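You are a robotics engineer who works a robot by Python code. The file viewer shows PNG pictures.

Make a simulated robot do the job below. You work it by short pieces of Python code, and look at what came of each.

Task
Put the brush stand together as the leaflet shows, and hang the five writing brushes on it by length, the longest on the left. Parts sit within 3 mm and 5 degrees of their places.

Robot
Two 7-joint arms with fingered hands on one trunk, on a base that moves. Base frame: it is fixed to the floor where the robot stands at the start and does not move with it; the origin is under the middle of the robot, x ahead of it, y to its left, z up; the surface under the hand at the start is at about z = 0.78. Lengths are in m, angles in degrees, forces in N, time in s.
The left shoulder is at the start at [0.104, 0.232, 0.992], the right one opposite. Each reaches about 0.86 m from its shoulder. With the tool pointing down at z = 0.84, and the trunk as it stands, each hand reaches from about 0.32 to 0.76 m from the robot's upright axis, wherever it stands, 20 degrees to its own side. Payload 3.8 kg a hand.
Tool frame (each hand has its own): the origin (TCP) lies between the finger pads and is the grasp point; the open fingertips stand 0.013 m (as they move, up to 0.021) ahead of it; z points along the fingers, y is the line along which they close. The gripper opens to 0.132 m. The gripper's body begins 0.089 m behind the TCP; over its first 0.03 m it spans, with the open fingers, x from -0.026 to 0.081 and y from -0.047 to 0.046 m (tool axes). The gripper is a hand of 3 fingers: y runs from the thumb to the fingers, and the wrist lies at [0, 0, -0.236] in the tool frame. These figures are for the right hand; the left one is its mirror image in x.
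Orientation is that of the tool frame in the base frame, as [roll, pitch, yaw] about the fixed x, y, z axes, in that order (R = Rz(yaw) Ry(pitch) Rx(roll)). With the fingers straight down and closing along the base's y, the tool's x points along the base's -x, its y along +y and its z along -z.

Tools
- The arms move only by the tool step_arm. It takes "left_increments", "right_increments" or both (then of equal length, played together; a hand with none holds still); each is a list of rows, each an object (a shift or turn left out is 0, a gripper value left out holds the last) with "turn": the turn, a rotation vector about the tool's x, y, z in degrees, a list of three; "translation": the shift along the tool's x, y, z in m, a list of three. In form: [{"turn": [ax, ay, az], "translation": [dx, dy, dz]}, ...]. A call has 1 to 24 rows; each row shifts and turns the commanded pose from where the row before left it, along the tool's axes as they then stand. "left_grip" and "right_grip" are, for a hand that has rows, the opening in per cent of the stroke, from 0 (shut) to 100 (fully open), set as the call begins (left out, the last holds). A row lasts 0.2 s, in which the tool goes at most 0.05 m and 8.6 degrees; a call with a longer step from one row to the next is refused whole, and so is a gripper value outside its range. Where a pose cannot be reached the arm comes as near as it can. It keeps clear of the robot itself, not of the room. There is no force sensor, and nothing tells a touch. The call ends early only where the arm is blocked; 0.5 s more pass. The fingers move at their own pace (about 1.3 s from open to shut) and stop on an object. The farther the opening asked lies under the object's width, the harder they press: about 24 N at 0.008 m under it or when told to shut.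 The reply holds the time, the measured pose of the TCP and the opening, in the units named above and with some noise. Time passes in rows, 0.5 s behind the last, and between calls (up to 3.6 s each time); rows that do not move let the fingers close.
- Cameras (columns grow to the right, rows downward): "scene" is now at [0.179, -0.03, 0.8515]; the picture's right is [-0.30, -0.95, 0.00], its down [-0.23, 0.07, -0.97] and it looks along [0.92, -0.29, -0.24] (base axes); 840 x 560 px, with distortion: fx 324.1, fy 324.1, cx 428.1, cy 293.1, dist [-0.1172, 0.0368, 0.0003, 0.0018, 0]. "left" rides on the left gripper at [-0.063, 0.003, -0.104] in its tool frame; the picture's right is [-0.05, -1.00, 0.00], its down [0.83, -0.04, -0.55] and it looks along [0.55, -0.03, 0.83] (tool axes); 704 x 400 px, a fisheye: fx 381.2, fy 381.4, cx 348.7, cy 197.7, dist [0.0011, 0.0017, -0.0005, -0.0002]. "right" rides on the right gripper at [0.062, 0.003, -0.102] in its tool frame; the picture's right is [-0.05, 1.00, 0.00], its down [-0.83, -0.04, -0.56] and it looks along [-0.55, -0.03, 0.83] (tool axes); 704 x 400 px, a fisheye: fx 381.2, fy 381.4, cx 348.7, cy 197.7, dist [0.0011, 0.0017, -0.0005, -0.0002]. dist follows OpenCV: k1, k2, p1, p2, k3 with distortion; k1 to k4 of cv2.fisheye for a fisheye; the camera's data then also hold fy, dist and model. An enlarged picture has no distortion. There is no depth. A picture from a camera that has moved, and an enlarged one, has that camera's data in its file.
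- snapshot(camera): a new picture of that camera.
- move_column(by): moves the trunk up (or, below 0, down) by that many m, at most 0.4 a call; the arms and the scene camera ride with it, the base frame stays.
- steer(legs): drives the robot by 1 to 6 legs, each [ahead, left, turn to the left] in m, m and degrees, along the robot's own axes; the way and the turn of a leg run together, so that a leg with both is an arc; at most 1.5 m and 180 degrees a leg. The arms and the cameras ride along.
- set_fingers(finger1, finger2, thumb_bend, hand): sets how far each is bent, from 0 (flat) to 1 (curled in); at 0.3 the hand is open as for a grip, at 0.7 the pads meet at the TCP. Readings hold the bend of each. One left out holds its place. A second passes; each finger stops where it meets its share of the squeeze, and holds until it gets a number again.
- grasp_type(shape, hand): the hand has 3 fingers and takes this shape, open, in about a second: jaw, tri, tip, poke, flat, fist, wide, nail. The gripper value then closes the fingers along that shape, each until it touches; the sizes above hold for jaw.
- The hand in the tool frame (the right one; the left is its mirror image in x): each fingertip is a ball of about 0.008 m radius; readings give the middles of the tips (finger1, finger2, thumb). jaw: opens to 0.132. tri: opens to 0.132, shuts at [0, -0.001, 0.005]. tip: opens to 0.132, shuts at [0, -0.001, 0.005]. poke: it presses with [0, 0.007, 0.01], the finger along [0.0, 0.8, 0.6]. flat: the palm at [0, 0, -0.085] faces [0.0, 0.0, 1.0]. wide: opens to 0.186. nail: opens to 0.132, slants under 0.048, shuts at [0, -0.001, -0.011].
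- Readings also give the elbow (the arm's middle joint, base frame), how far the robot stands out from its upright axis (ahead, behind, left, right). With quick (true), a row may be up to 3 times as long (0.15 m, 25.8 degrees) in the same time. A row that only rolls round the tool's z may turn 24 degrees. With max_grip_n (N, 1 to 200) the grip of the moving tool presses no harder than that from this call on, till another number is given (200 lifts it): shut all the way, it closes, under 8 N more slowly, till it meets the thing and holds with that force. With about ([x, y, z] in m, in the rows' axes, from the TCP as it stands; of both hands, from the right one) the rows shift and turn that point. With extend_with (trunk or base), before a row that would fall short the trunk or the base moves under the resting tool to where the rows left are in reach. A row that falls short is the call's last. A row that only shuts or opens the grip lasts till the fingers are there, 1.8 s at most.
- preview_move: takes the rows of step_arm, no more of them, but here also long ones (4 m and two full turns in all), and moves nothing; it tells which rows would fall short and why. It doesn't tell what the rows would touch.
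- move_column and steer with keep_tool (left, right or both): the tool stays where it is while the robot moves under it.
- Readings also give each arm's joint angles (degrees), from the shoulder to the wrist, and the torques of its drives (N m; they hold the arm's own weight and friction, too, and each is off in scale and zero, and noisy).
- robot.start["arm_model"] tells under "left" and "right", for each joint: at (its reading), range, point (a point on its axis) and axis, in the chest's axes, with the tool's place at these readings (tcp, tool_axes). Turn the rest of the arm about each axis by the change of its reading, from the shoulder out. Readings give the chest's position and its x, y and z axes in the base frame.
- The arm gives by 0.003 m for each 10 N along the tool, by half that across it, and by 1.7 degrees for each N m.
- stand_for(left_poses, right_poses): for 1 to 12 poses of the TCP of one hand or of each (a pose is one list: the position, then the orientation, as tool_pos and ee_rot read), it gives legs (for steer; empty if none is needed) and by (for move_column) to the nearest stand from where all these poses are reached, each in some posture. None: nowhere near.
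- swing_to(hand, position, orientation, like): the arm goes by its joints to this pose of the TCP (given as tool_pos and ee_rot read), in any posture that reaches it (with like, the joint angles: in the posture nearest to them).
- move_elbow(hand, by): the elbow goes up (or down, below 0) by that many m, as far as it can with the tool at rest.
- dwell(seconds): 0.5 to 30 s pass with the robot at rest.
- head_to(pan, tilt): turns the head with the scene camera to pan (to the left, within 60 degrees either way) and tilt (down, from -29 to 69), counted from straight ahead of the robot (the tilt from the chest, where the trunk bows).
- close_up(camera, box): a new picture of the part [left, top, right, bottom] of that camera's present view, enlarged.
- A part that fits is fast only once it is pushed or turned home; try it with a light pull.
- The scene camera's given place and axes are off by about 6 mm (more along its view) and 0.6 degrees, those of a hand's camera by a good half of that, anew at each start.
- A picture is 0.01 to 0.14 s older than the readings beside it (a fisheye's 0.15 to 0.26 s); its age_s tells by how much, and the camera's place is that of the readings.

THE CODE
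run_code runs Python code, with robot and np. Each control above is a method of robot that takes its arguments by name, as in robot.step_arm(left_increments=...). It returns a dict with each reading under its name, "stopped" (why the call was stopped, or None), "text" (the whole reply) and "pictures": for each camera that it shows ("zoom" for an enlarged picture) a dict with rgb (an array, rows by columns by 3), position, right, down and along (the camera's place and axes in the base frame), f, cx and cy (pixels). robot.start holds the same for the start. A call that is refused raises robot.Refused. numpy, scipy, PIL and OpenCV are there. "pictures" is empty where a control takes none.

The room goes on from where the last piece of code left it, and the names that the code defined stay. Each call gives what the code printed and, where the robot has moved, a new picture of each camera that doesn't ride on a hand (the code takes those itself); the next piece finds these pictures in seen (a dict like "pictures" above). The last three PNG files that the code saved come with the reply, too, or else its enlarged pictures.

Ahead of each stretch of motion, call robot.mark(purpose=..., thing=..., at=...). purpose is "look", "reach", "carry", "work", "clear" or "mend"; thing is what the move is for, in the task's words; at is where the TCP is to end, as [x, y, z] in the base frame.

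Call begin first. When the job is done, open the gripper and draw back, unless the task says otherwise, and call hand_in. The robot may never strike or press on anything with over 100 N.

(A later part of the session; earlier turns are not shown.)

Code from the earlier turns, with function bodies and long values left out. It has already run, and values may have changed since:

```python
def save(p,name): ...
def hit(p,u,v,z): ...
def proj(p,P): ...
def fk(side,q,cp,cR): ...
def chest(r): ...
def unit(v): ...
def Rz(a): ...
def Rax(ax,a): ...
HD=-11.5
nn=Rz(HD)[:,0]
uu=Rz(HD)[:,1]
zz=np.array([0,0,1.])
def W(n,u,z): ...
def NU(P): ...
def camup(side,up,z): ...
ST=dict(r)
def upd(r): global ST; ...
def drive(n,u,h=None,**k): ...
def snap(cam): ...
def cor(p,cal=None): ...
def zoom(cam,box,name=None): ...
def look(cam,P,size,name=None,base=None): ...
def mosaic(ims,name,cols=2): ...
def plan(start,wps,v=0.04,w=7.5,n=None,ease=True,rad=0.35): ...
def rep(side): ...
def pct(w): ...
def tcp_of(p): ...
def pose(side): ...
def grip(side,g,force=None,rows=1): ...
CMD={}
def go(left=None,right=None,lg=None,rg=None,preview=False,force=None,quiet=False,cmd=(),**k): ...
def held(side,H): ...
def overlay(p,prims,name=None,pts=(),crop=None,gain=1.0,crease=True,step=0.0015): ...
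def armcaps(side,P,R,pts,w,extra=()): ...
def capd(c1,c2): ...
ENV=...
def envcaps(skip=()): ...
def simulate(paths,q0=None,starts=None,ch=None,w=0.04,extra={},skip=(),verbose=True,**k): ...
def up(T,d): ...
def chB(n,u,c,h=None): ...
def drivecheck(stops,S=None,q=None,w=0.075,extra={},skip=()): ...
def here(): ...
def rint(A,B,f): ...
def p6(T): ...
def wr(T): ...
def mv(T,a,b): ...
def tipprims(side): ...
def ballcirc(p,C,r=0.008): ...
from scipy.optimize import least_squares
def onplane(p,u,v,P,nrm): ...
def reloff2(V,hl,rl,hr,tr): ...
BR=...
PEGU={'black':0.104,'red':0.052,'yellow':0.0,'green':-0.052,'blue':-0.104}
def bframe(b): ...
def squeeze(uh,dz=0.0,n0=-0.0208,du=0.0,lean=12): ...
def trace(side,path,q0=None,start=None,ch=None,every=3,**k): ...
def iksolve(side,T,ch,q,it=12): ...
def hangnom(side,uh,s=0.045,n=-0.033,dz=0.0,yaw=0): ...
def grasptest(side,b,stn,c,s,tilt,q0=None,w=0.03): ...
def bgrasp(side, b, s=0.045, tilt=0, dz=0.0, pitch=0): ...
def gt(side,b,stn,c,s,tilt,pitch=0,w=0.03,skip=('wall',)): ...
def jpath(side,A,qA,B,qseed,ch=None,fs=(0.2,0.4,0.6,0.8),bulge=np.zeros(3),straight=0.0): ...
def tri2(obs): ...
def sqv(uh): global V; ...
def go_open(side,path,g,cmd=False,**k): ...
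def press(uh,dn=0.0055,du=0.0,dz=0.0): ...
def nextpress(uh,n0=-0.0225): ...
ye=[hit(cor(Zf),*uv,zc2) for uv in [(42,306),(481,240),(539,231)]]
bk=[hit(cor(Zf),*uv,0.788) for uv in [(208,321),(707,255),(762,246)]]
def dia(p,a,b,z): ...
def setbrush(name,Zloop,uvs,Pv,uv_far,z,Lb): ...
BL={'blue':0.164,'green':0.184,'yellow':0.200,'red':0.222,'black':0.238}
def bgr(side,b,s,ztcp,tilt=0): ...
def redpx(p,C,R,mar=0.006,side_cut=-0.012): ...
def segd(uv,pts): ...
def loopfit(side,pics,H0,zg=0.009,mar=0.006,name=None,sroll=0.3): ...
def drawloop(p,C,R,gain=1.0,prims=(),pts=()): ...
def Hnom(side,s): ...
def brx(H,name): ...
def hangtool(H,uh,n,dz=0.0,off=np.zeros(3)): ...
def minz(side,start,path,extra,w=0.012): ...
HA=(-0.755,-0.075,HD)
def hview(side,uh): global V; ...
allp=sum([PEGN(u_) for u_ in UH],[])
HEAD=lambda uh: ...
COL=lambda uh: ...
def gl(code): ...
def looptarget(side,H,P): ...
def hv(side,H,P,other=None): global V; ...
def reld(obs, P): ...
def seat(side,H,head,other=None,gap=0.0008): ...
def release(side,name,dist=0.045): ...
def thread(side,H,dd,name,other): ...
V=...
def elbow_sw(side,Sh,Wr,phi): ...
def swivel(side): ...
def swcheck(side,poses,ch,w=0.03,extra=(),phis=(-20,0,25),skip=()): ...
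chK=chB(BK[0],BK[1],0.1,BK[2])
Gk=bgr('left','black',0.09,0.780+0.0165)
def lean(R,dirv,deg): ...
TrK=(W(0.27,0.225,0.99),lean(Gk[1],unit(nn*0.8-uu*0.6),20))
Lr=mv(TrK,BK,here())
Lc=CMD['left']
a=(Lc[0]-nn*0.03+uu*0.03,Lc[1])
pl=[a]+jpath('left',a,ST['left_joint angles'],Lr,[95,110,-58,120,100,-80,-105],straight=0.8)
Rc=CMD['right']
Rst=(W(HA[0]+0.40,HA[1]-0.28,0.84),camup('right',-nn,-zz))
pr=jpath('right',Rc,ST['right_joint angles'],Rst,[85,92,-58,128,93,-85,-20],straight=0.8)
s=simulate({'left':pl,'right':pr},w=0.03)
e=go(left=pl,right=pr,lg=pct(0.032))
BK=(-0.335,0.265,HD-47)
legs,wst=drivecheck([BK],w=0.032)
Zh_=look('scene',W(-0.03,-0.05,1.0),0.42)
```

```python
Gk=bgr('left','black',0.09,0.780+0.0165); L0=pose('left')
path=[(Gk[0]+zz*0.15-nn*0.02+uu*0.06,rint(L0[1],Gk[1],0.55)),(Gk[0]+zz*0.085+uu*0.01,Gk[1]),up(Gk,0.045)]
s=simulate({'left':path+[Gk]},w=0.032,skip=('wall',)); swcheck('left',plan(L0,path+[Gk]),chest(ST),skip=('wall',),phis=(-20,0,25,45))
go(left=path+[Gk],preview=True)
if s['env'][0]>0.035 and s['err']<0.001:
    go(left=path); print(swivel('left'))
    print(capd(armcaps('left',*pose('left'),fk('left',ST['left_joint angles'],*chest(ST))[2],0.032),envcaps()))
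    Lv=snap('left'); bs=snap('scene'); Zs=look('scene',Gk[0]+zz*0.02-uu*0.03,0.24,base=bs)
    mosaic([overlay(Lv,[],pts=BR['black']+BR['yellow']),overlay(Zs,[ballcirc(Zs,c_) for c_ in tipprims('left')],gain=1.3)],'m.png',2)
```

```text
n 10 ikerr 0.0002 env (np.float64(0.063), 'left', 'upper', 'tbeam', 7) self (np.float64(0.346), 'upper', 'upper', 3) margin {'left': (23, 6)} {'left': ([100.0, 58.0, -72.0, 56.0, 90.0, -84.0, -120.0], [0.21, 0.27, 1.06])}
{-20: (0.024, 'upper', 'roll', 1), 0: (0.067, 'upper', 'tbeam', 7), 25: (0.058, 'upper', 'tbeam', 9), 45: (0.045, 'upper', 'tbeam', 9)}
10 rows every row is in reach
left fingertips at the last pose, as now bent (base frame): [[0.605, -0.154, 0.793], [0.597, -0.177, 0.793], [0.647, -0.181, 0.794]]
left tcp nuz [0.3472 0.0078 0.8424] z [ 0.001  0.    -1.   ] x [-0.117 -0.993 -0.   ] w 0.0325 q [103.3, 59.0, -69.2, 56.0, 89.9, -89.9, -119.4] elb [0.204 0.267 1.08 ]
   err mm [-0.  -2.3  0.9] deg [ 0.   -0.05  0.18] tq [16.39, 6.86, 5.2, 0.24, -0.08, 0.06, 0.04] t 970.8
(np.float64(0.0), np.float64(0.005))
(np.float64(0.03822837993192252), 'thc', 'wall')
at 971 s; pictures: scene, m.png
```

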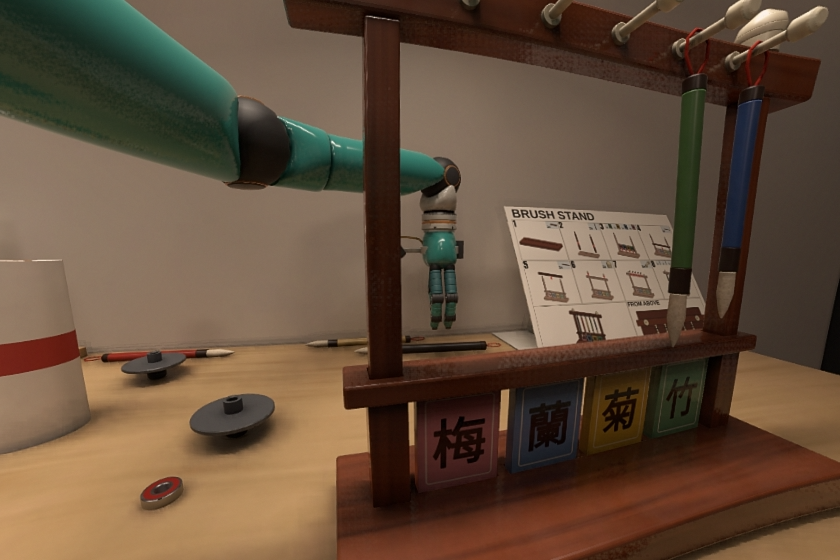

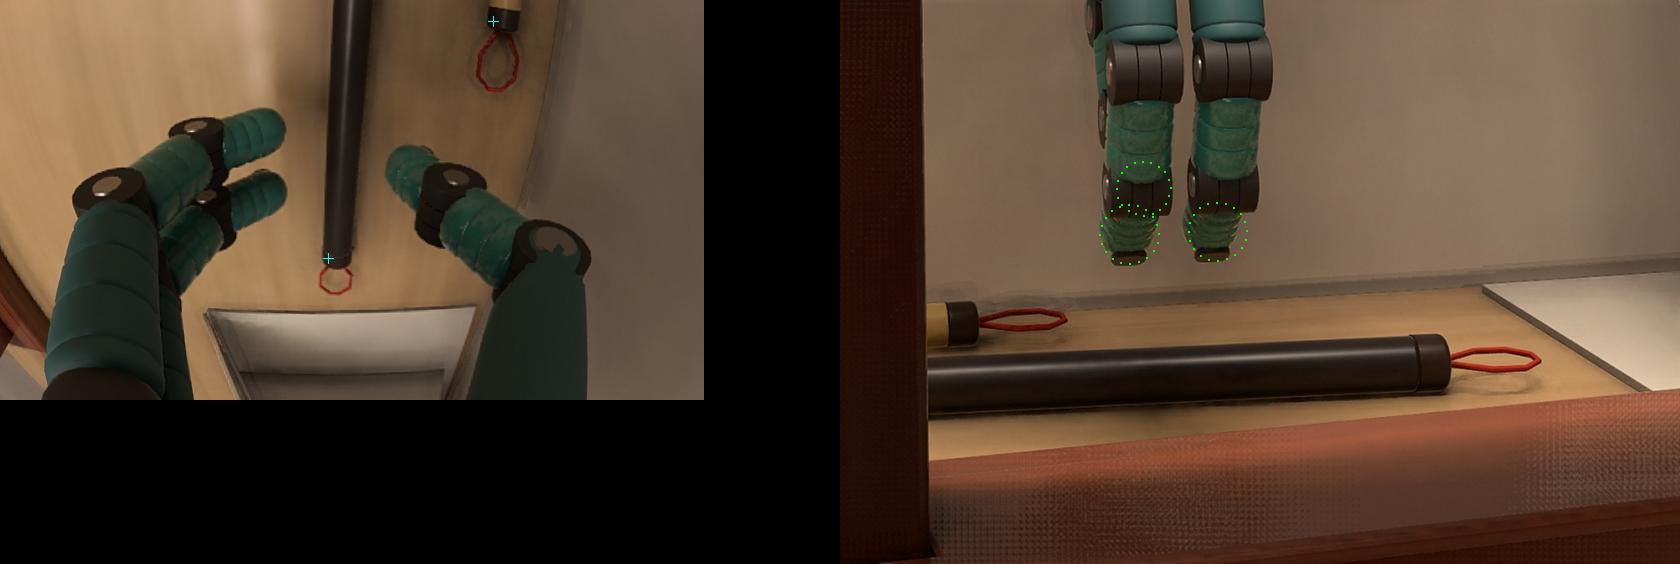

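```python
Zl=zoom('left',[285,215,390,320]); Zy=zoom('left',[450,0,590,140])
mosaic([overlay(Zl,[],gain=1.3),overlay(Zy,[],gain=1.4)],'m.png',2)
```

```text
at 971 s; pictures: m.png
```

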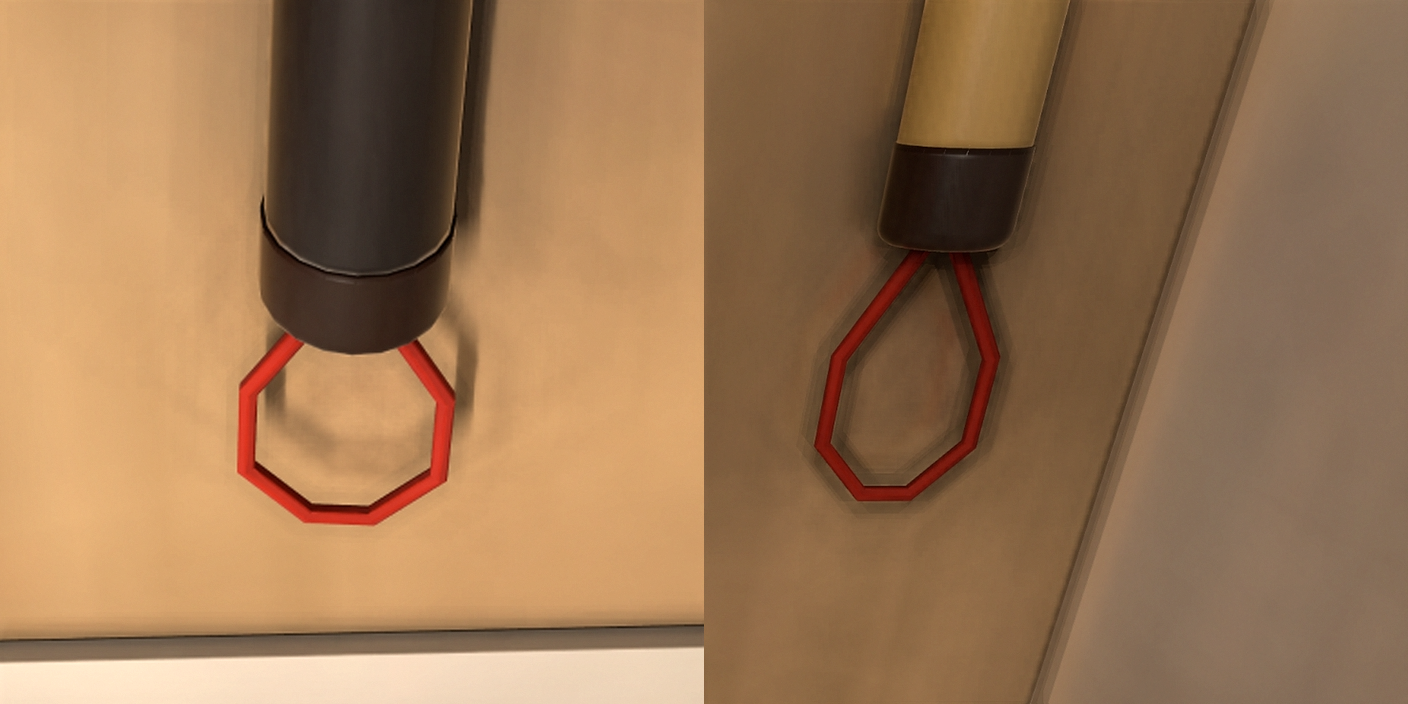

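```python
LVk=[(248,392),(246,468),(309,515),(372,516),(439,476),(444,402)]; LVy=[(136,358),(119,443),(159,494),(205,494),(265,446),(286,357)]
def loopz(Z_,LV_,z_):
    P_=np.array([NU(hit(cor(Z_),*uv,z_)) for uv in LV_]); c_=(P_[2]+P_[3])/2; x_=unit(c_-(P_[0]+P_[5])/2); y_=np.cross(zz,x_)
    o_=np.array([[(p-c_)@x_*1e3,(p-c_)@y_*1e3] for p in P_]); w_=abs(o_[0,1]+o_[1,1]-o_[4,1]-o_[5,1])/2; h_=cor(Z_)['position'][2]-z_
    print(o_.round(2).tolist(),c_,'width',round(w_,2),'z for 17.95',round(z_-h_*(17.95/w_-1),4))
loopz(Zl,LVk,0.789); loopz(Zy,LVy,0.7875)
print(dia(Zl,(269,100),(465,100),0.789),dia(Zy,(207,75),(345,75),0.7875))
X_,r1=tri2([(Zl,340.5,515.5),(Zs,697+4,361+2)]); print('black loop end',NU(X_),r1)
X_,r1=tri2([(Zy,182,494),(Zs,224+4,320+2)]); print('yellow loop end',NU(X_),r1)
print('table edge',[NU(hit(cor(Zy),*uv,0.780)).round(4).tolist() for uv in [(551,0),(438,335),(327,700)]])
```

```text
[[-15.82, -8.89], [-5.97, -8.96], [0.07, -2.96], [-0.07, 2.96], [-5.77, 8.97], [-15.42, 8.89]] [ 0.3379 -0.1088  0.789 ] width 17.85 z for 17.95 0.7881
[[-16.12, -8.8], [-6.38, -8.99], [-0.06, -2.86], [0.06, 2.86], [-5.66, 8.88], [-15.88, 8.8]] [0.4202 0.0143 0.7875] width 17.73 z for 17.95 0.7855
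(np.float64(0.016198379991512142), array([ 0.3442, -0.0592,  0.789 ])) (np.float64(0.013396333522877684), array([0.4226, 0.0582, 0.7875]))
black loop end [ 0.3378 -0.1104  0.7863] [[0.6, -10.5], [2.2, -2.4]]
yellow loop end [0.4215 0.0143 0.7844] [[2.1, -8.7], [3.2, -0.8]]
table edge [[0.4538, 0.0629, 0.78], [0.4511, 0.0294, 0.78], [0.4489, -0.0193, 0.78]]
at 971 s; pictures: none, as the robot has not moved
```

```python
setbrush('black',Zl,LVk,Lv,(355,0),0.7876,BL['black'])
YEND=hit(cor(Zy),182,494,0.7858); YSH=hit(cor(Zy),276,75,0.786)
Gk=bgr('left','black',0.09,0.7955)
go(left=[up(Gk,0.018),Gk],v=0.012)
Lv2=snap('left'); Zs=look('scene',Gk[0],0.12)
mosaic([overlay(Lv2,[]),overlay(Zs,[],gain=1.5)],'m.png',2)
```

```text
black [[0.3715, 0.154, 0.7876], [0.3414, -0.0821, 0.7876]]
left tcp nuz [0.3518 0.0081 0.7972] z [ 0.004 -0.001 -1.   ] x [-0.125 -0.992  0.   ] w 0.0325 q [99.7, 56.4, -70.8, 52.4, 89.5, -84.8, -121.9] elb [0.202 0.264 1.057]
   err mm [-0.9  0.9  1.7] deg [-0.04 -0.22  0.09] tq [16.81, 7.07, 4.88, 0.29, -0.07, 0.07, 0.04] t 972.5
at 972 s; pictures: scene, m.png
```

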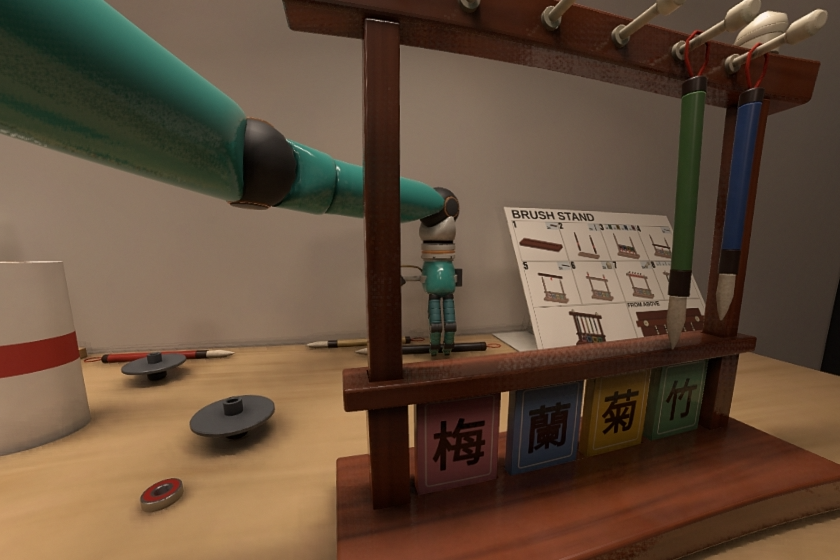

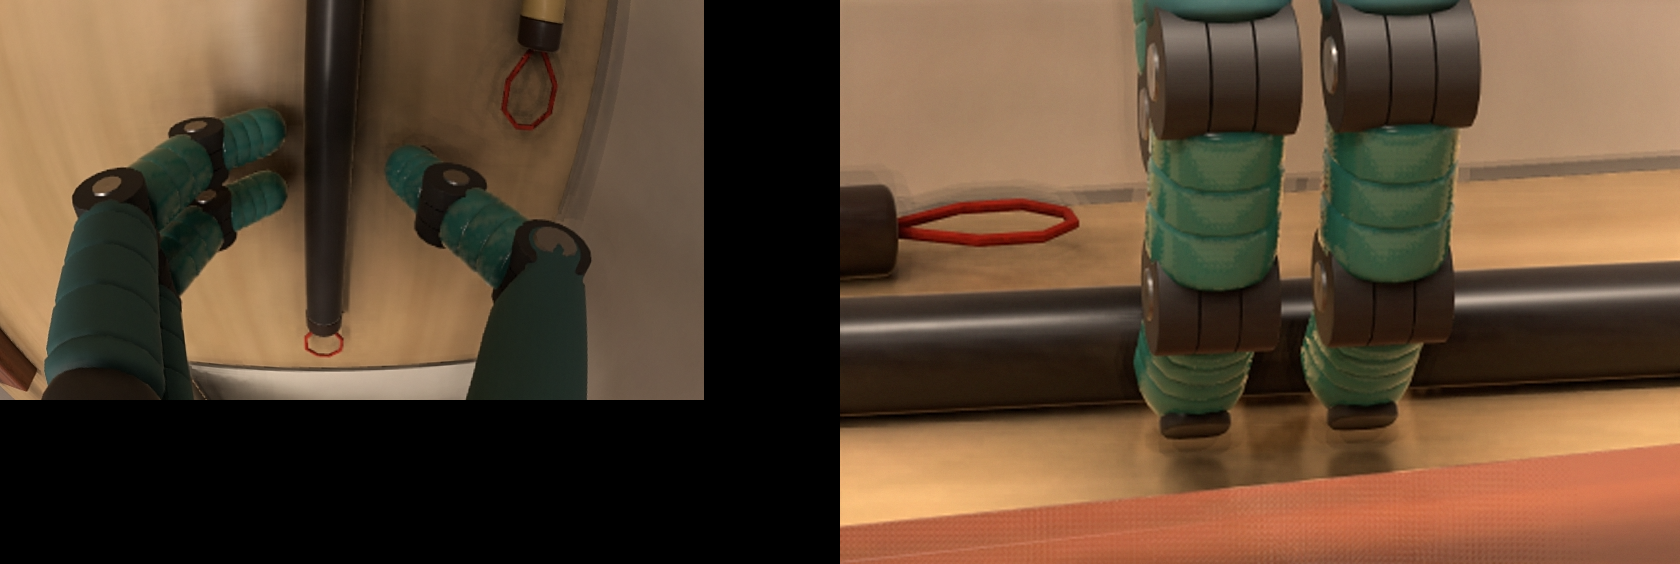

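```python
def closelift(name,shift,force=8,lift=zz*0.035):
    Lc=CMD['left']; go(left=[(Lc[0]+shift,Lc[1])],cmd=True,v=0.003,quiet=True)
    grip('left',0,force=force)
    robot.mark(purpose='carry',thing=name+' brush',at=hangnom('left',PEGU[name],0.09)[0].tolist())
    Lc=CMD['left']; go(left=[(Lc[0]+lift,Lc[1])],cmd=True,v=0.01); print(ST['left_fingertips'])
closelift('black',-nn*0.002-zz*0.001)
Zl=zoom('left',[280,290,380,390]); Zs=look('scene',pose('left')[0],0.3)
HL=loopfit('left',[Zl],Hnom('left',0.09),zg=0.008)
mosaic([drawloop(Zl,*held('left',HL),gain=1.2),overlay(Zs,[],gain=1.4)],'m.png',2)
```

```text
left width 0.0115 [[-0.0123, 0.0146, 0.0063], [0.0126, 0.0154, 0.0048], [-0.0001, -0.0146, 0.004]] [0.66, 0.66, 0.66]
left tcp nuz [0.3492 0.0082 0.8309] z [-0.001 -0.    -1.   ] x [-0.13  -0.992  0.   ] w 0.011 q [102.2, 58.0, -69.5, 54.2, 89.8, -88.5, -121.3] elb [0.205 0.267 1.074]
   err mm [-1.5  1.   1.4] deg [-0.01  0.07 -0.2 ] tq [17.42, 6.67, 5.06, 0.16, -0.04, 0.03, 0.03] t 976.1
[[-0.0123, 0.0146, 0.0063], [0.0119, 0.0143, 0.0051], [0.0, -0.0143, 0.004]]
left n [513] loop in tool mm [106.12  -1.48   5.08] axis y,z deg [-0.91 -1.3 ] roll deg 0.5 rms 1.07 [ 0.2 -0.4 -0.8  0. ]
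at 976 s; pictures: scene, m.png
```

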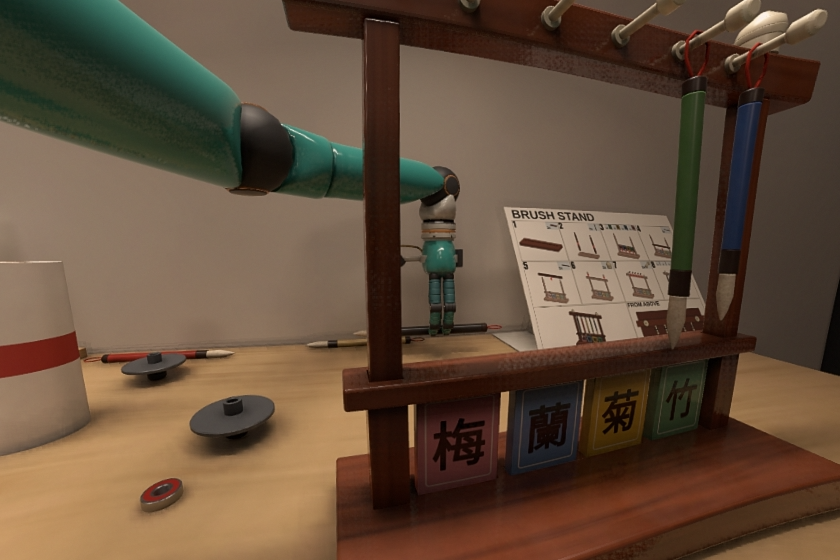

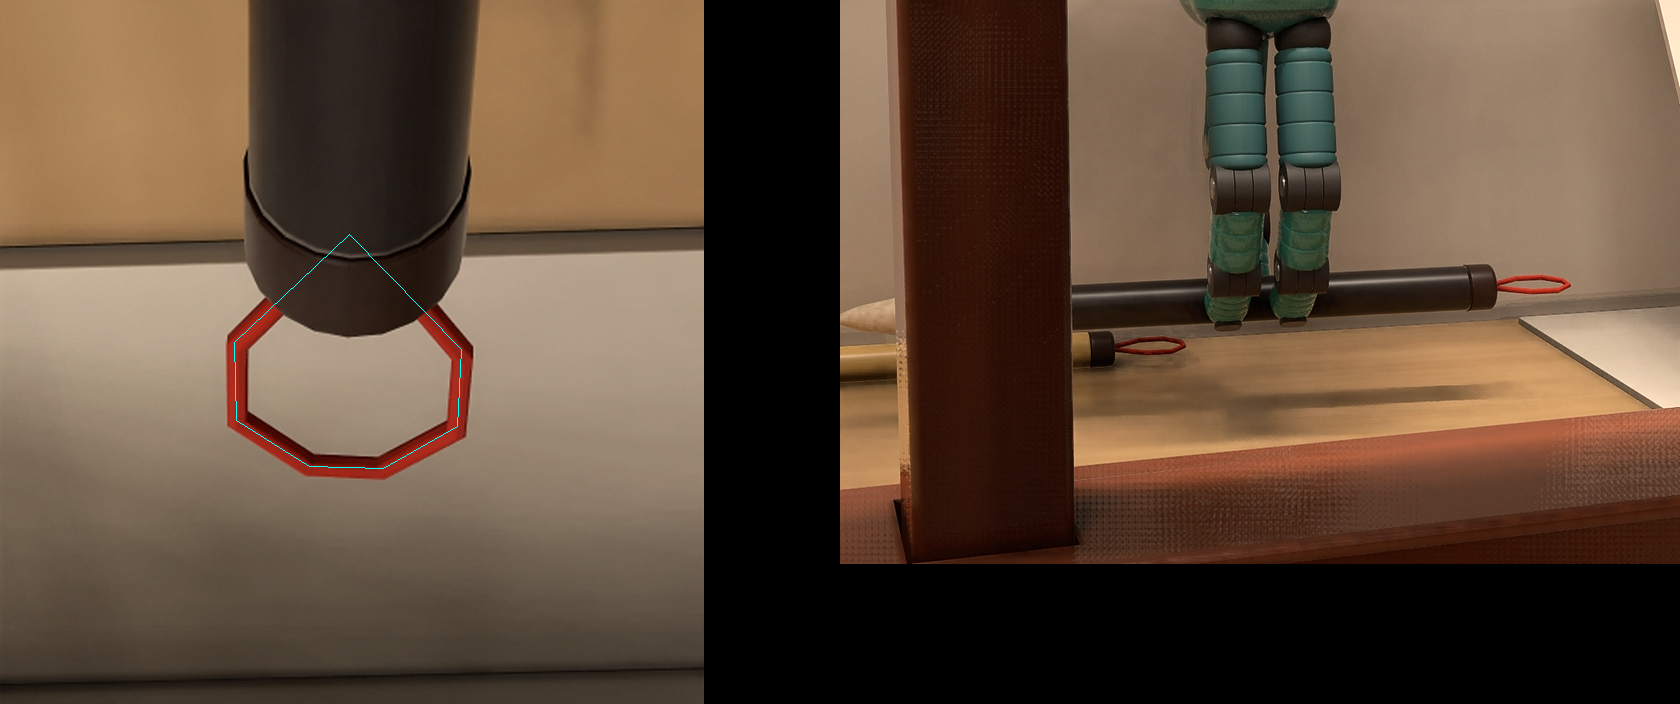

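```python
EX={'left':brx(HL,'black')}; HK=(-0.755,-0.06,HD); L0=pose('left')
for yaw,P_ in [(0,(0.27,0.215,1.0)),(30,(0.27,0.215,1.0)),(55,(0.27,0.215,1.0)),(55,(0.27,0.19,0.98))]:
    Tr=(W(*P_),lean(Rz(yaw)@L0[1],unit(nn*0.8-uu*0.6),20))
    path=[(L0[0]+zz*0.06+uu*0.015-nn*0.005,L0[1]),(L0[0]+zz*0.12-nn*0.03+uu*0.08,rint(L0[1],Tr[1],0.4)),Tr]
    s=simulate({'left':path},w=0.012,extra=EX); swcheck('left',plan(L0,path),chest(ST),0.012,EX['left'],phis=(-10,15))
    drivecheck([HK],S=s['starts'],q=s['q'],w=0.012,extra=EX)
```

```text
n 9 ikerr 0.0001 env (np.float64(0.044), 'left', 'thc', 'wall', 0) self (np.float64(0.346), 'upper', 'upper', 1) margin {'left': (21, 6)} {'left': ([102.0, 116.0, -60.0, 121.0, 100.0, -80.0, -106.0], [0.13, 0.55, 1.19])}
{-10: (0.044, 'thc', 'wall', 0), 15: (0.044, 'thc', 'wall', 0)}
drive [[-0.26, -0.482, 47.27]] (np.float64(0.027), 'left:brush', 'roll', 1, 5)
n 9 ikerr 0.0001 env (np.float64(0.044), 'left', 'thc', 'wall', 0) self (np.float64(0.346), 'upper', 'upper', 1) margin {'left': (21, 6)} {'left': ([102.0, 116.0, -60.0, 121.0, 100.0, -80.0, -76.0], [0.13, 0.55, 1.19])}
{-10: (0.044, 'thc', 'wall', 0), 15: (0.044, 'thc', 'wall', 0)}
drive [[-0.26, -0.482, 47.27]] (np.float64(0.071), 'left:brush', 'roll', 1, 3)
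n 11 ikerr 0.0 env (np.float64(0.043), 'left', 'thc', 'wall', 0) self (np.float64(0.346), 'upper', 'upper', 1) margin {'left': (21, 6)} {'left': ([102.0, 116.0, -60.0, 121.0, 100.0, -80.0, -51.0], [0.13, 0.55, 1.19])}
{-10: (0.043, 'thc', 'wall', 0), 15: (0.043, 'thc', 'wall', 0)}
drive [[-0.26, -0.482, 47.27]] (np.float64(0.084), 'left:palm', 'tbeam', 1, 10)
n 11 ikerr 0.0002 env (np.float64(0.043), 'left', 'thc', 'wall', 0) self (np.float64(0.346), 'upper', 'upper', 1) margin {'left': (21, 6)} {'left': ([100.0, 111.0, -61.0, 121.0, 96.0, -79.0, -47.0], [0.15, 0.53, 1.18])}
{-10: (0.043, 'thc', 'wall', 0), 15: (0.043, 'thc', 'wall', 0)}
drive [[-0.26, -0.482, 47.27]] (np.float64(0.064), 'left:palm', 'tbeam', 1, 10)
at 976 s; pictures: none, as the robot has not moved
```

```python
def carryback(name,path,stn,minenv=0.035,mindrive=0.05):
    s=simulate({'left':path},w=0.012,extra=EX,skip=('wall',))
    if s['env'][0]<minenv or s['err']>0.001: raise RuntimeError('check')
    e=go(left=path,v=0.035)
    legs,wst=drivecheck([stn],w=0.012,extra=EX)
    if e>0.007 or wst[0]<mindrive: raise RuntimeError('drive')
    drive(*stn); upd(robot.head_to(pan=12.0,tilt=-10.0))
def tostand(name):
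    global HL,EX,V
    uh=PEGU[name]; L0=pose('left')
    Zl=look('left',held('left',HL)[0],0.045); HL=loopfit('left',[Zl],HL,zg=0.008); EX={'left':brx(HL,name)}
    Ls=hangtool(HL,uh,-0.066,0.0); Lpre=hangtool(HL,uh+0.005,-0.105,-0.004)
    pl=jpath('left',L0,ST['left_joint angles'],Lpre,[98,65,-72,112,-8,-72,5],straight=0.8)+[Ls]
    s=simulate({'left':pl},w=0.012,extra=EX,skip=('peg%d'%round(uh*1e3),)); mz=minz('left',L0,pl,EX['left']); print(mz)
    if s['env'][0]<0.02 or s['err']>0.001 or s['self'][0]<0.05 or mz[0]<0.82: raise RuntimeError('check')
    go(left=pl,v=0.035,w=6.5); hv2(uh,-0.008)
def hv2(uh,dn):
    global V
    P=HEAD(uh)+nn*dn; V=[look('left',P,0.045),look('scene',P-zz*0.004,0.07)]
    mosaic([drawloop(V[0],*held('left',HL),gain=1.4),overlay(V[1],[],gain=1.7)],'m.png',2)
Tr=(W(0.27,0.215,1.0),lean(Rz(55)@L0[1],unit(nn*0.8-uu*0.6),20))
path=[(L0[0]+zz*0.06+uu*0.015-nn*0.005,L0[1]),(L0[0]+zz*0.12-nn*0.03+uu*0.08,rint(L0[1],Tr[1],0.4)),Tr]
carryback('black',path,HK)
tostand('black')
```

```text
n 11 ikerr 0.0 env (np.float64(0.045), 'left', 'loop', 'leaf0', 0) self (np.float64(0.346), 'upper', 'upper', 1) margin {'left': (21, 6)} {'left': ([102.0, 116.0, -60.0, 121.0, 100.0, -80.0, -51.0], [0.13, 0.55, 1.19])}
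left tcp nuz [0.2709 0.2157 1.0003] z [ 0.273 -0.21  -0.939] x [ 0.692 -0.635  0.344] w 0.011 q [100.9, 115.6, -58.4, 121.0, 99.9, -80.4, -50.3] elb [0.137 0.551 1.182]
   err mm [0.9 0.7 0.3] deg [-0.28  0.03  0.17] tq [5.82, 3.99, 5.91, -2.48, -0.13, 0.14, -0.06] t 978.7
drive [[-0.26, -0.482, 47.27]] (np.float64(0.085), 'left:palm', 'tbeam', 1, 9)
base [-0.7552 -0.0599] -11.2
left n [514] loop in tool mm [106.1   -1.47   4.89] axis y,z deg [-0.74 -1.58] roll deg 1.0 rms 1.03 [-0.1 -0.2 -0.2  0. ]
left from [101. 115. -58. 121. 100. -81. -50.] to [ 92.  68. -73. 126. -10. -78.   7.] 0.0001
n 13 ikerr 0.0 env (np.float64(0.038), 'left', 'brush', 'tiles', 12) self (np.float64(0.347), 'upper', 'upper', 0) margin {'left': (13, 4)} {'left': ([89.0, 64.0, -67.0, 117.0, -9.0, -72.0, 3.0], [-0.42, 0.38, 1.03])}
(np.float64(0.832), 'brush', array([-0.18,  0.24,  0.84]))
left tcp nuz [-0.0732  0.1057  1.0008] z [ 0.999 -0.018 -0.027] x [ 0.027 -0.012  1.   ] w 0.0109 q [89.5, 64.5, -66.9, 117.3, -9.4, -72.0, 3.1] elb [-0.425  0.381  1.032]
   err mm [0.6 1.7 0.7] deg [-0.07 -0.   -0.1 ] tq [13.85, 6.32, 6.89, 1.2, -0.95, 0.01, 0.0] t 988.1
at 988 s; pictures: scene, m.png
```

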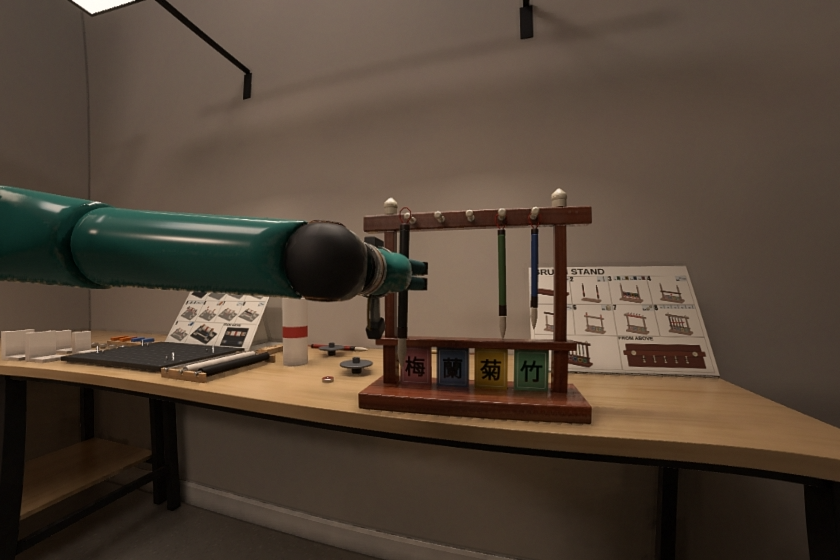

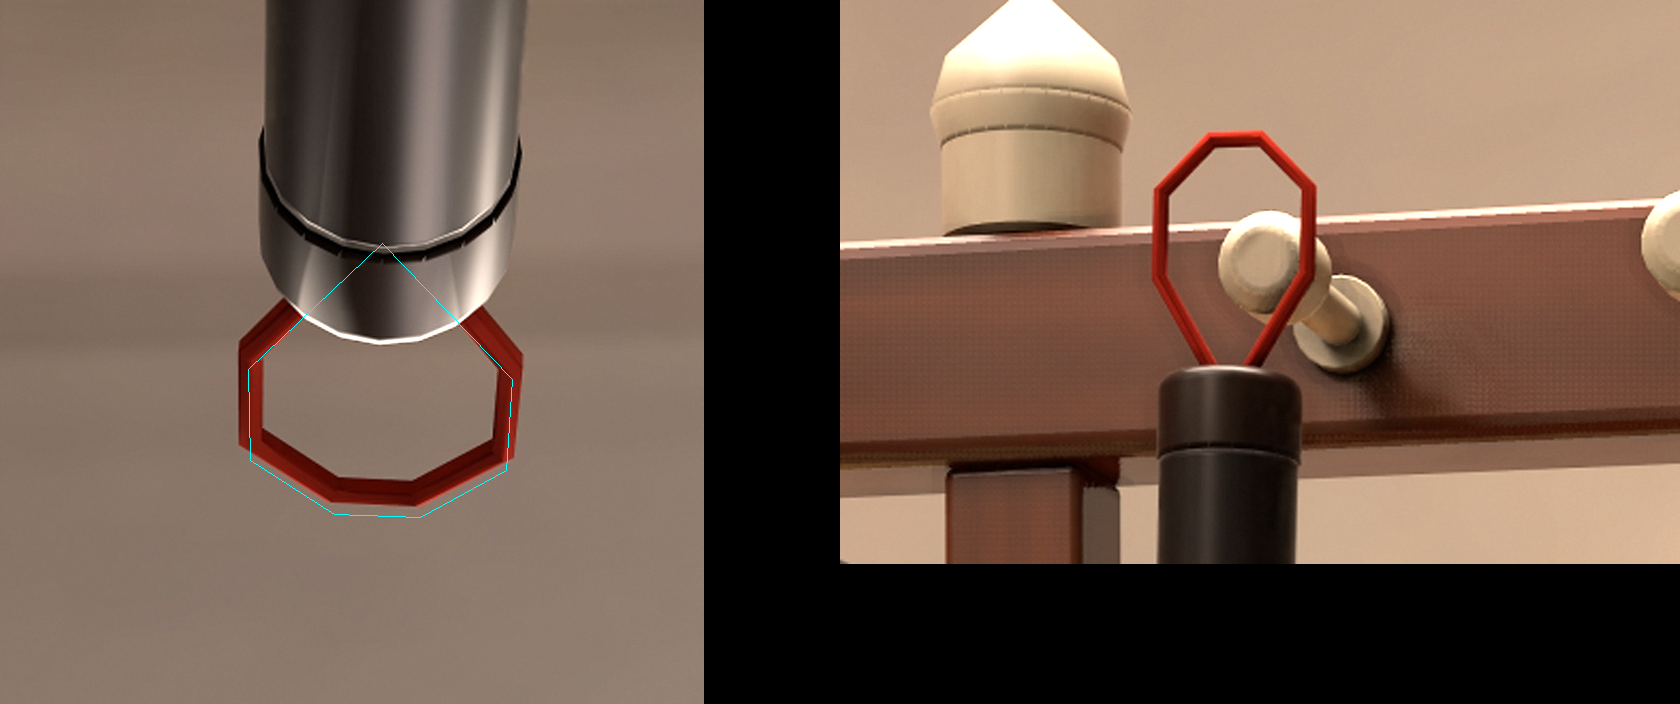

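```python
HL=loopfit('left',[V[0]],HL,zg=0.0075); EX={'left':brx(HL,'black')}
Lv=snap('left'); Za=look('left',HEAD(0.052),0.045); Zb_=look('left',HEAD(0.0),0.045)
mosaic([drawloop(Lv,*held('left',HL),gain=1.3,prims=allp),overlay(Za,allp,gain=1.4,step=0.0007),overlay(Zb_,allp,gain=1.4,step=0.0007)],'m.png',2)
```

```text
left n [521] loop in tool mm [106.14  -1.43   6.46] axis y,z deg [-0.64 -0.52] roll deg 0.6 rms 1.12 [-0.2 -0.1  0.6 -0. ]
at 988 s; pictures: m.png
```

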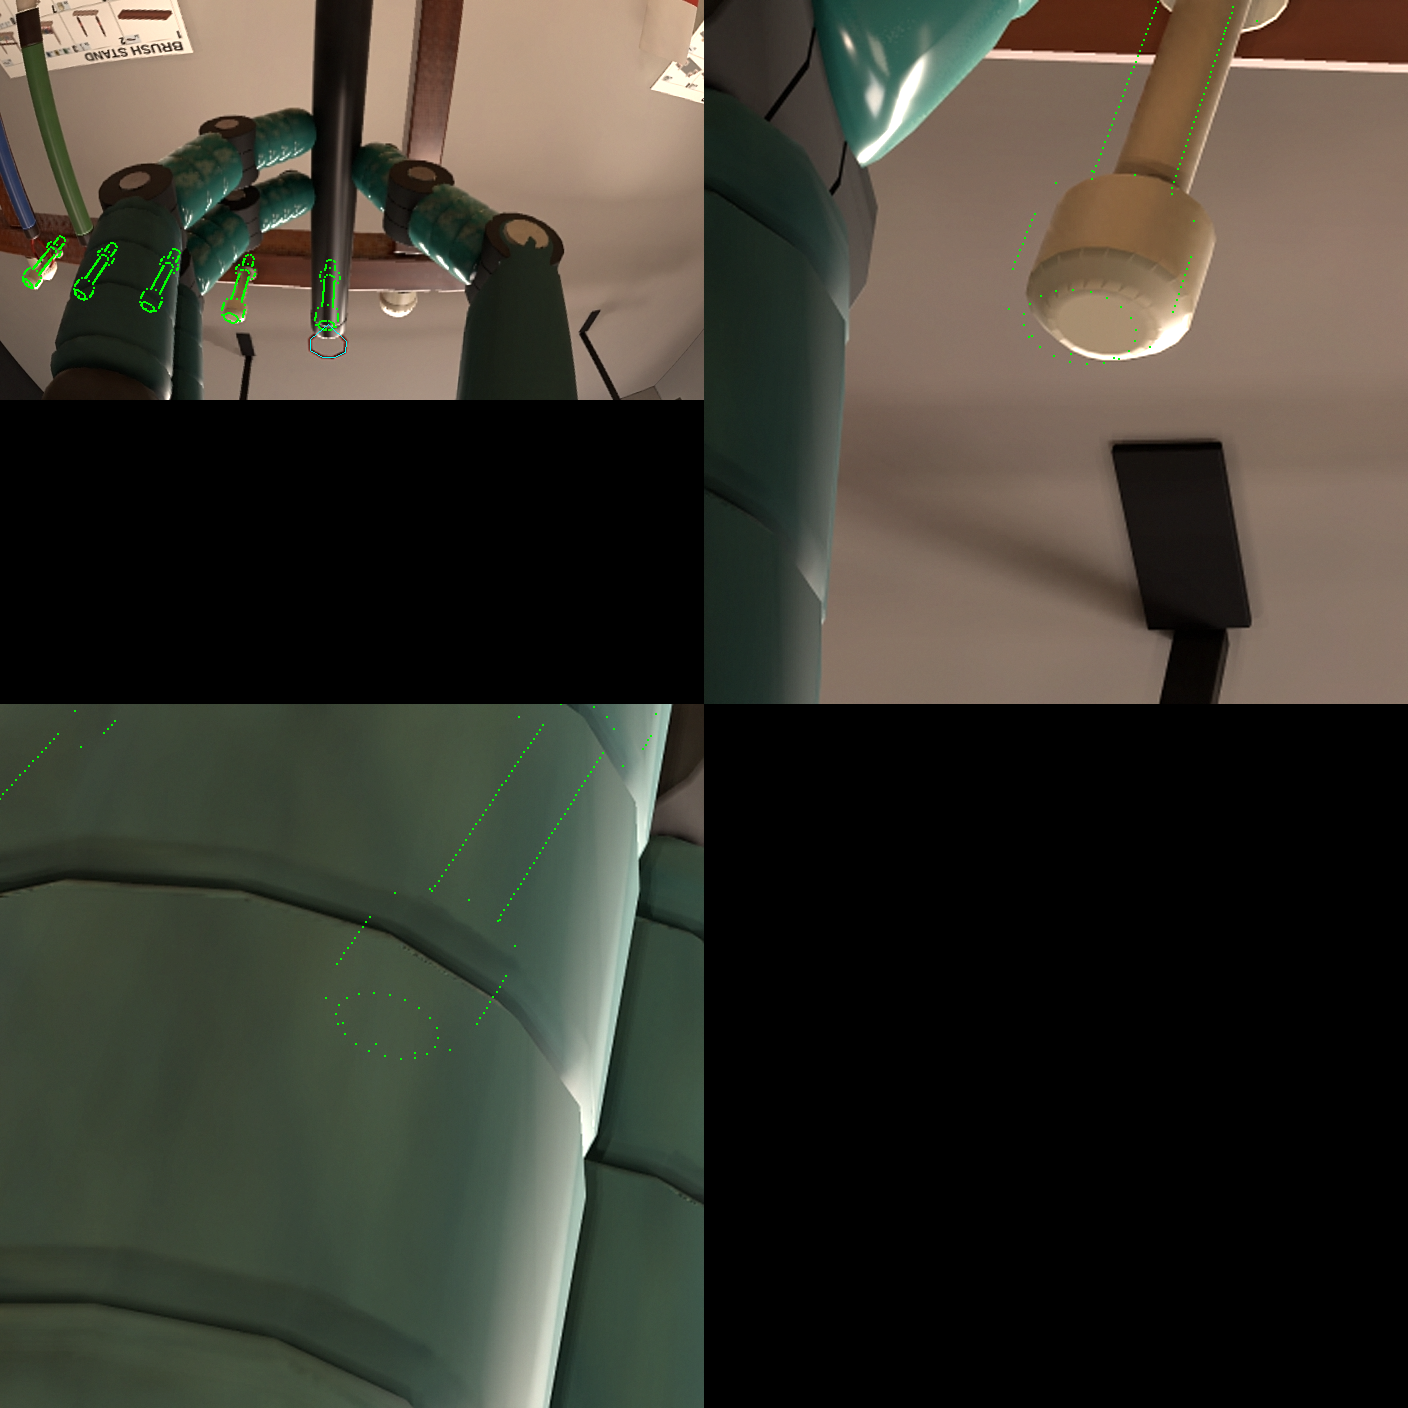

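```python
def reld2(Zn,uvn,dun,Zs,head,loop):
    P=held('left',HL)[0]
    f=lambda d: np.concatenate([(proj(cor(Zn),[P+d+uu*dun])[0]-uvn)/14,(proj(cor(Zs),[P+d])[0]-proj(cor(Zs),[P])[0]-(np.array(head)-loop))/8])
    s=least_squares(f,np.zeros(3),x_scale=1e-3); print('head - loop nuz mm',(Rz(-HD)@s.x*1e3).round(2),'res mm',s.fun.round(2)); return s.x
dd=reld2(Za,(397,325),-0.052,V[1],(419,257),(393.5,224))
Cl_,Rl_=held('left',HL); print('brush axis',np.degrees(Rz(-HD)@Rl_[:,0]).round(2))
def thread2(dd,name):
    Tc=CMD['left']; dn=dd@nn; lat=dd-nn*dn+zz*0.0015
    P1=Tc[0]+lat+nn*max(0.0,dn-0.004); P2=Tc[0]+lat+nn*(dn+0.016); P3=Tc[0]+lat+nn*(dn+0.022)-zz*0.002; P4=Tc[0]+lat+nn*(dn+0.022)-zz*0.007
    Cl_,Rl_=held('left',HL); F=Cl_+P4-Tc[0]; t=(F[2]-0.887)/Rl_[2,0]; print('brush centre at rail height',NU(F-Rl_[:,0]*t))
    if NU(F-Rl_[:,0]*t)[0]>-0.0255: raise RuntimeError('rail')
    go(left=[(P,Tc[1]) for P in (P1,P2,P3,P4)],cmd=True,v=0.005,rad=0.25); hv2(PEGU[name],0.012)
if np.abs((Rz(-HD)@dd)[1:]).max()<0.006: thread2(dd,'black')
```

```text
head - loop nuz mm [13.26  0.13 -1.2 ] res mm [0.47 0.43 0.49 0.33]
brush axis [ 1.06 -0.05 57.29]
brush centre at rail height [-0.0325  0.1061  0.887 ]
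left tcp nuz [-0.0373  0.1056  0.9942] z [ 0.999 -0.019 -0.03 ] x [ 0.029 -0.013  0.999] w 0.0105 q [89.9, 61.6, -66.6, 109.0, -9.9, -66.3, 3.1] elb [-0.414  0.37   1.028]
   err mm [1.3 1.4 0.9] deg [-0.02  0.11 -0.15] tq [14.51, 5.53, 7.01, 0.72, -1.02, -0.04, 0.04] t 990.4
at 990 s; pictures: scene, m.png
```

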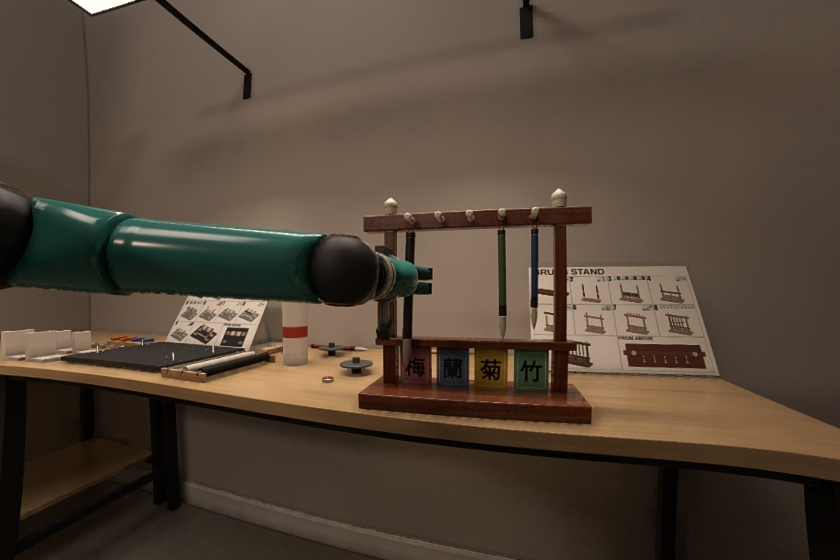

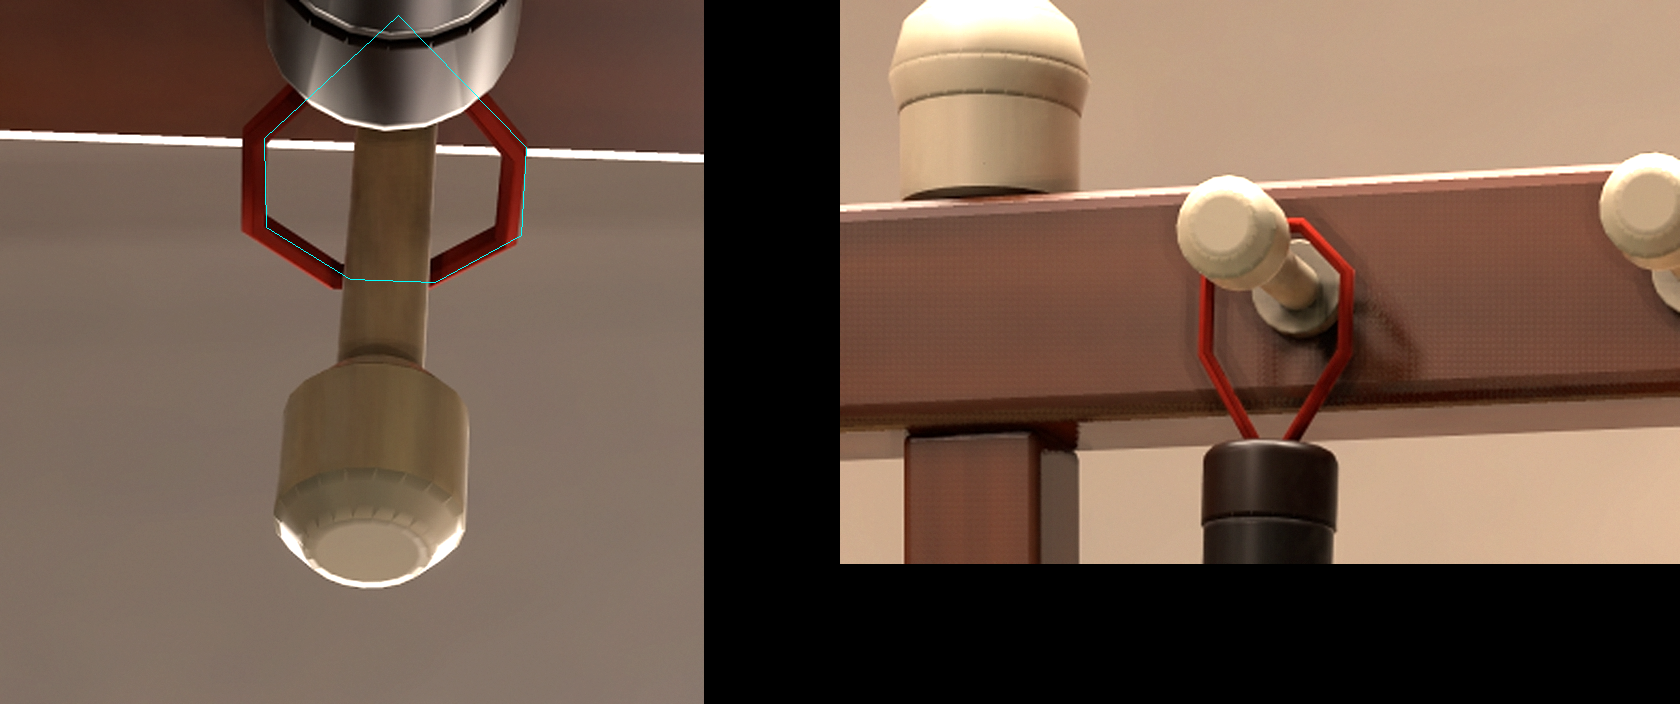

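```python
dd=reld([(V[0],(368,551),(382,196)),(V[1],(384,223),(436.5,303.5))],held('left',HL)[0]); dn,du,dz=Rz(-HD)@dd
def finish(name,dd):
    dn,du,dz=Rz(-HD)@dd; Tc=CMD['left']; fix=nn*(dn+0.022)+uu*du+zz*(dz-0.0056)
    if np.linalg.norm(fix)>0.002: go(left=[(Tc[0]+fix,Tc[1])],cmd=True,v=0.003)
    Tc=CMD['left']; o_=(Tc[0]-nn*0.045,Tc[1])
    robot.mark(purpose='clear',thing=name+' brush',at=o_[0].tolist())
    grip('left',pct(0.028)); go(left=[o_],cmd=True,v=0.015)
    ENV['hung_'+name]=(W(-0.029,PEGU[name],1.08),W(-0.029,PEGU[name],1.08-BL[name]),0.009)
    mosaic([overlay(look('left',W(-0.03,PEGU[name],1.09),0.07),[],gain=1.4),overlay(look('scene',W(-0.03,0,0.985),0.48),[],gain=1.5)],'m.png',2)
if abs(dn+0.022)<0.004 and dz>0.002: finish('black',dd)
```

```text
head - loop nuz mm [-22.02   0.57   5.17] res px [0.3 0.1 0.7 0.1]
left width 0.0257 [[-0.0123, 0.0223, 0.0067], [0.0126, 0.0212, 0.005], [-0.0002, -0.0235, 0.0049]] [0.62, 0.62, 0.62]
left tcp nuz [-0.0832  0.1054  0.9939] z [ 0.999 -0.018 -0.029] x [ 0.029 -0.013  1.   ] w 0.0258 q [88.0, 64.6, -66.8, 119.1, -10.6, -73.2, 3.3] elb [-0.428  0.386  1.031]
   err mm [0.3 1.3 0.6] deg [-0.02  0.07 -0.08] tq [13.15, 5.98, 6.72, 0.8, -0.95, -0.12, -0.01] t 993.2
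at 993 s; pictures: scene, m.png
```

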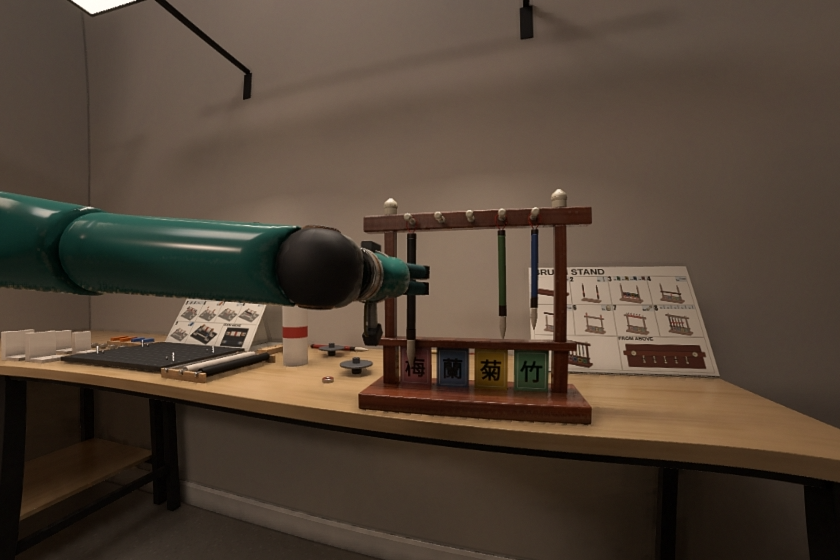

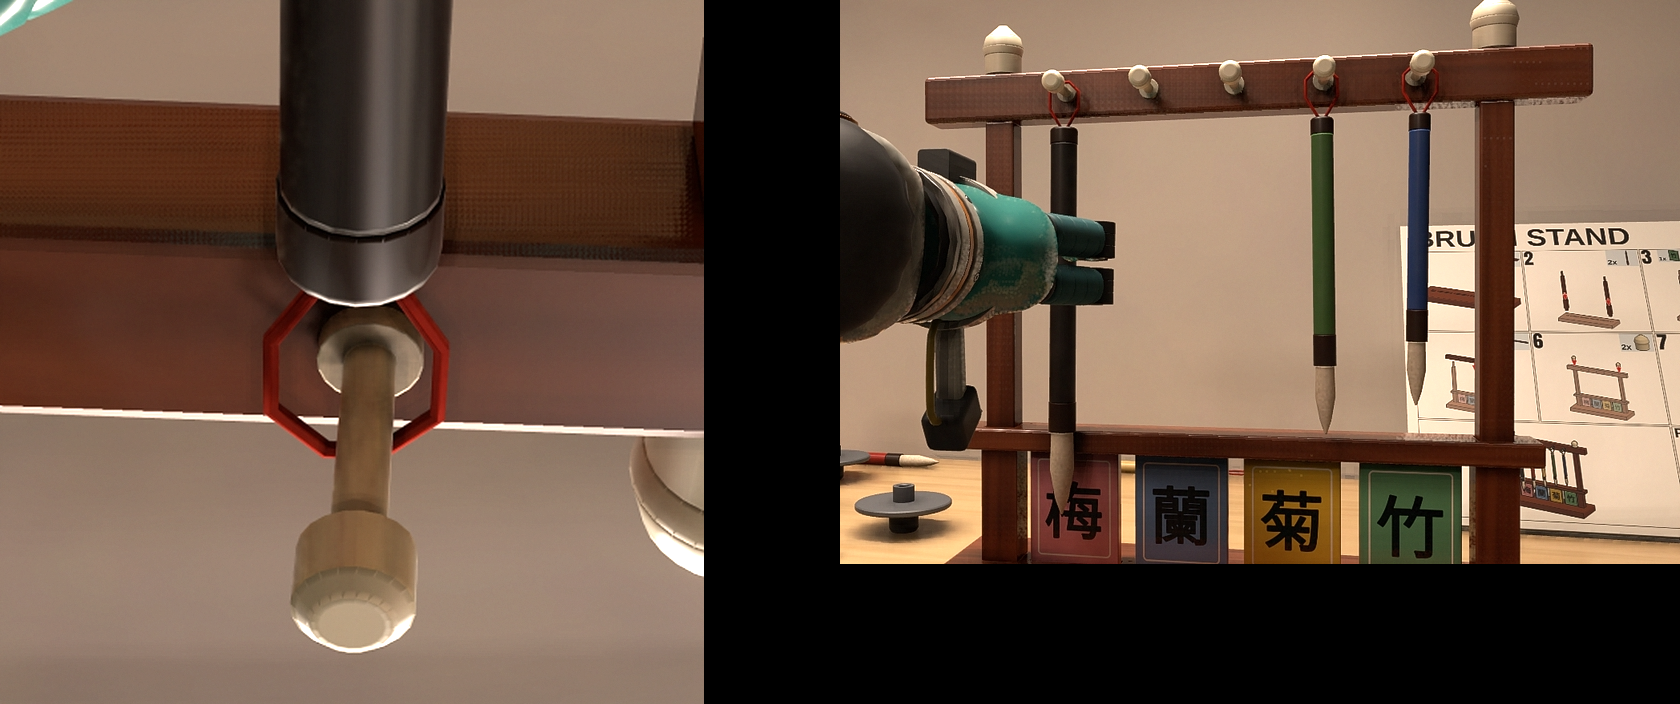

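```python
Ln=snap('left'); save(Ln,'x.png')
def toolhit(p,u,v,x):
    Pt,Rt=tcp_of(p); X=onplane(p,u,v,Pt+Rt[:,0]*x,Rt[:,0]); return (Rt.T@(X-Pt)*1e3).round(1)
for nm,p,pts in(('w11',Lv,[(420,174),(527,232),(232,125),(131,181)]),('w32',Lv2,[(455,177),(553,237),(200,128),(106,187)])):
    print(nm,[toolhit(p,*pts[k],-0.0108 if k<2 else -0.0217).tolist() for k in range(4)])
print(ST['left_fingertips'],ST['left_bend'])
Zk=look('scene',pose('left')[0]-nn*0.06,0.25); save(Zk,'y.png')
```

```text
w11 [[-10.8, -24.0, -18.5], [-10.8, -45.7, -42.0], [-21.7, 24.9, -16.7], [-21.7, 39.5, -44.9]]
w32 [[-10.8, -33.6, -19.1], [-10.8, -52.2, -43.7], [-21.7, 33.0, -18.8], [-21.7, 44.4, -47.5]]
[[-0.0123, 0.0223, 0.0067], [0.0126, 0.0212, 0.005], [-0.0002, -0.0235, 0.0049]] [0.61, 0.61, 0.62]
at 993 s; pictures: x.png, y.png
```

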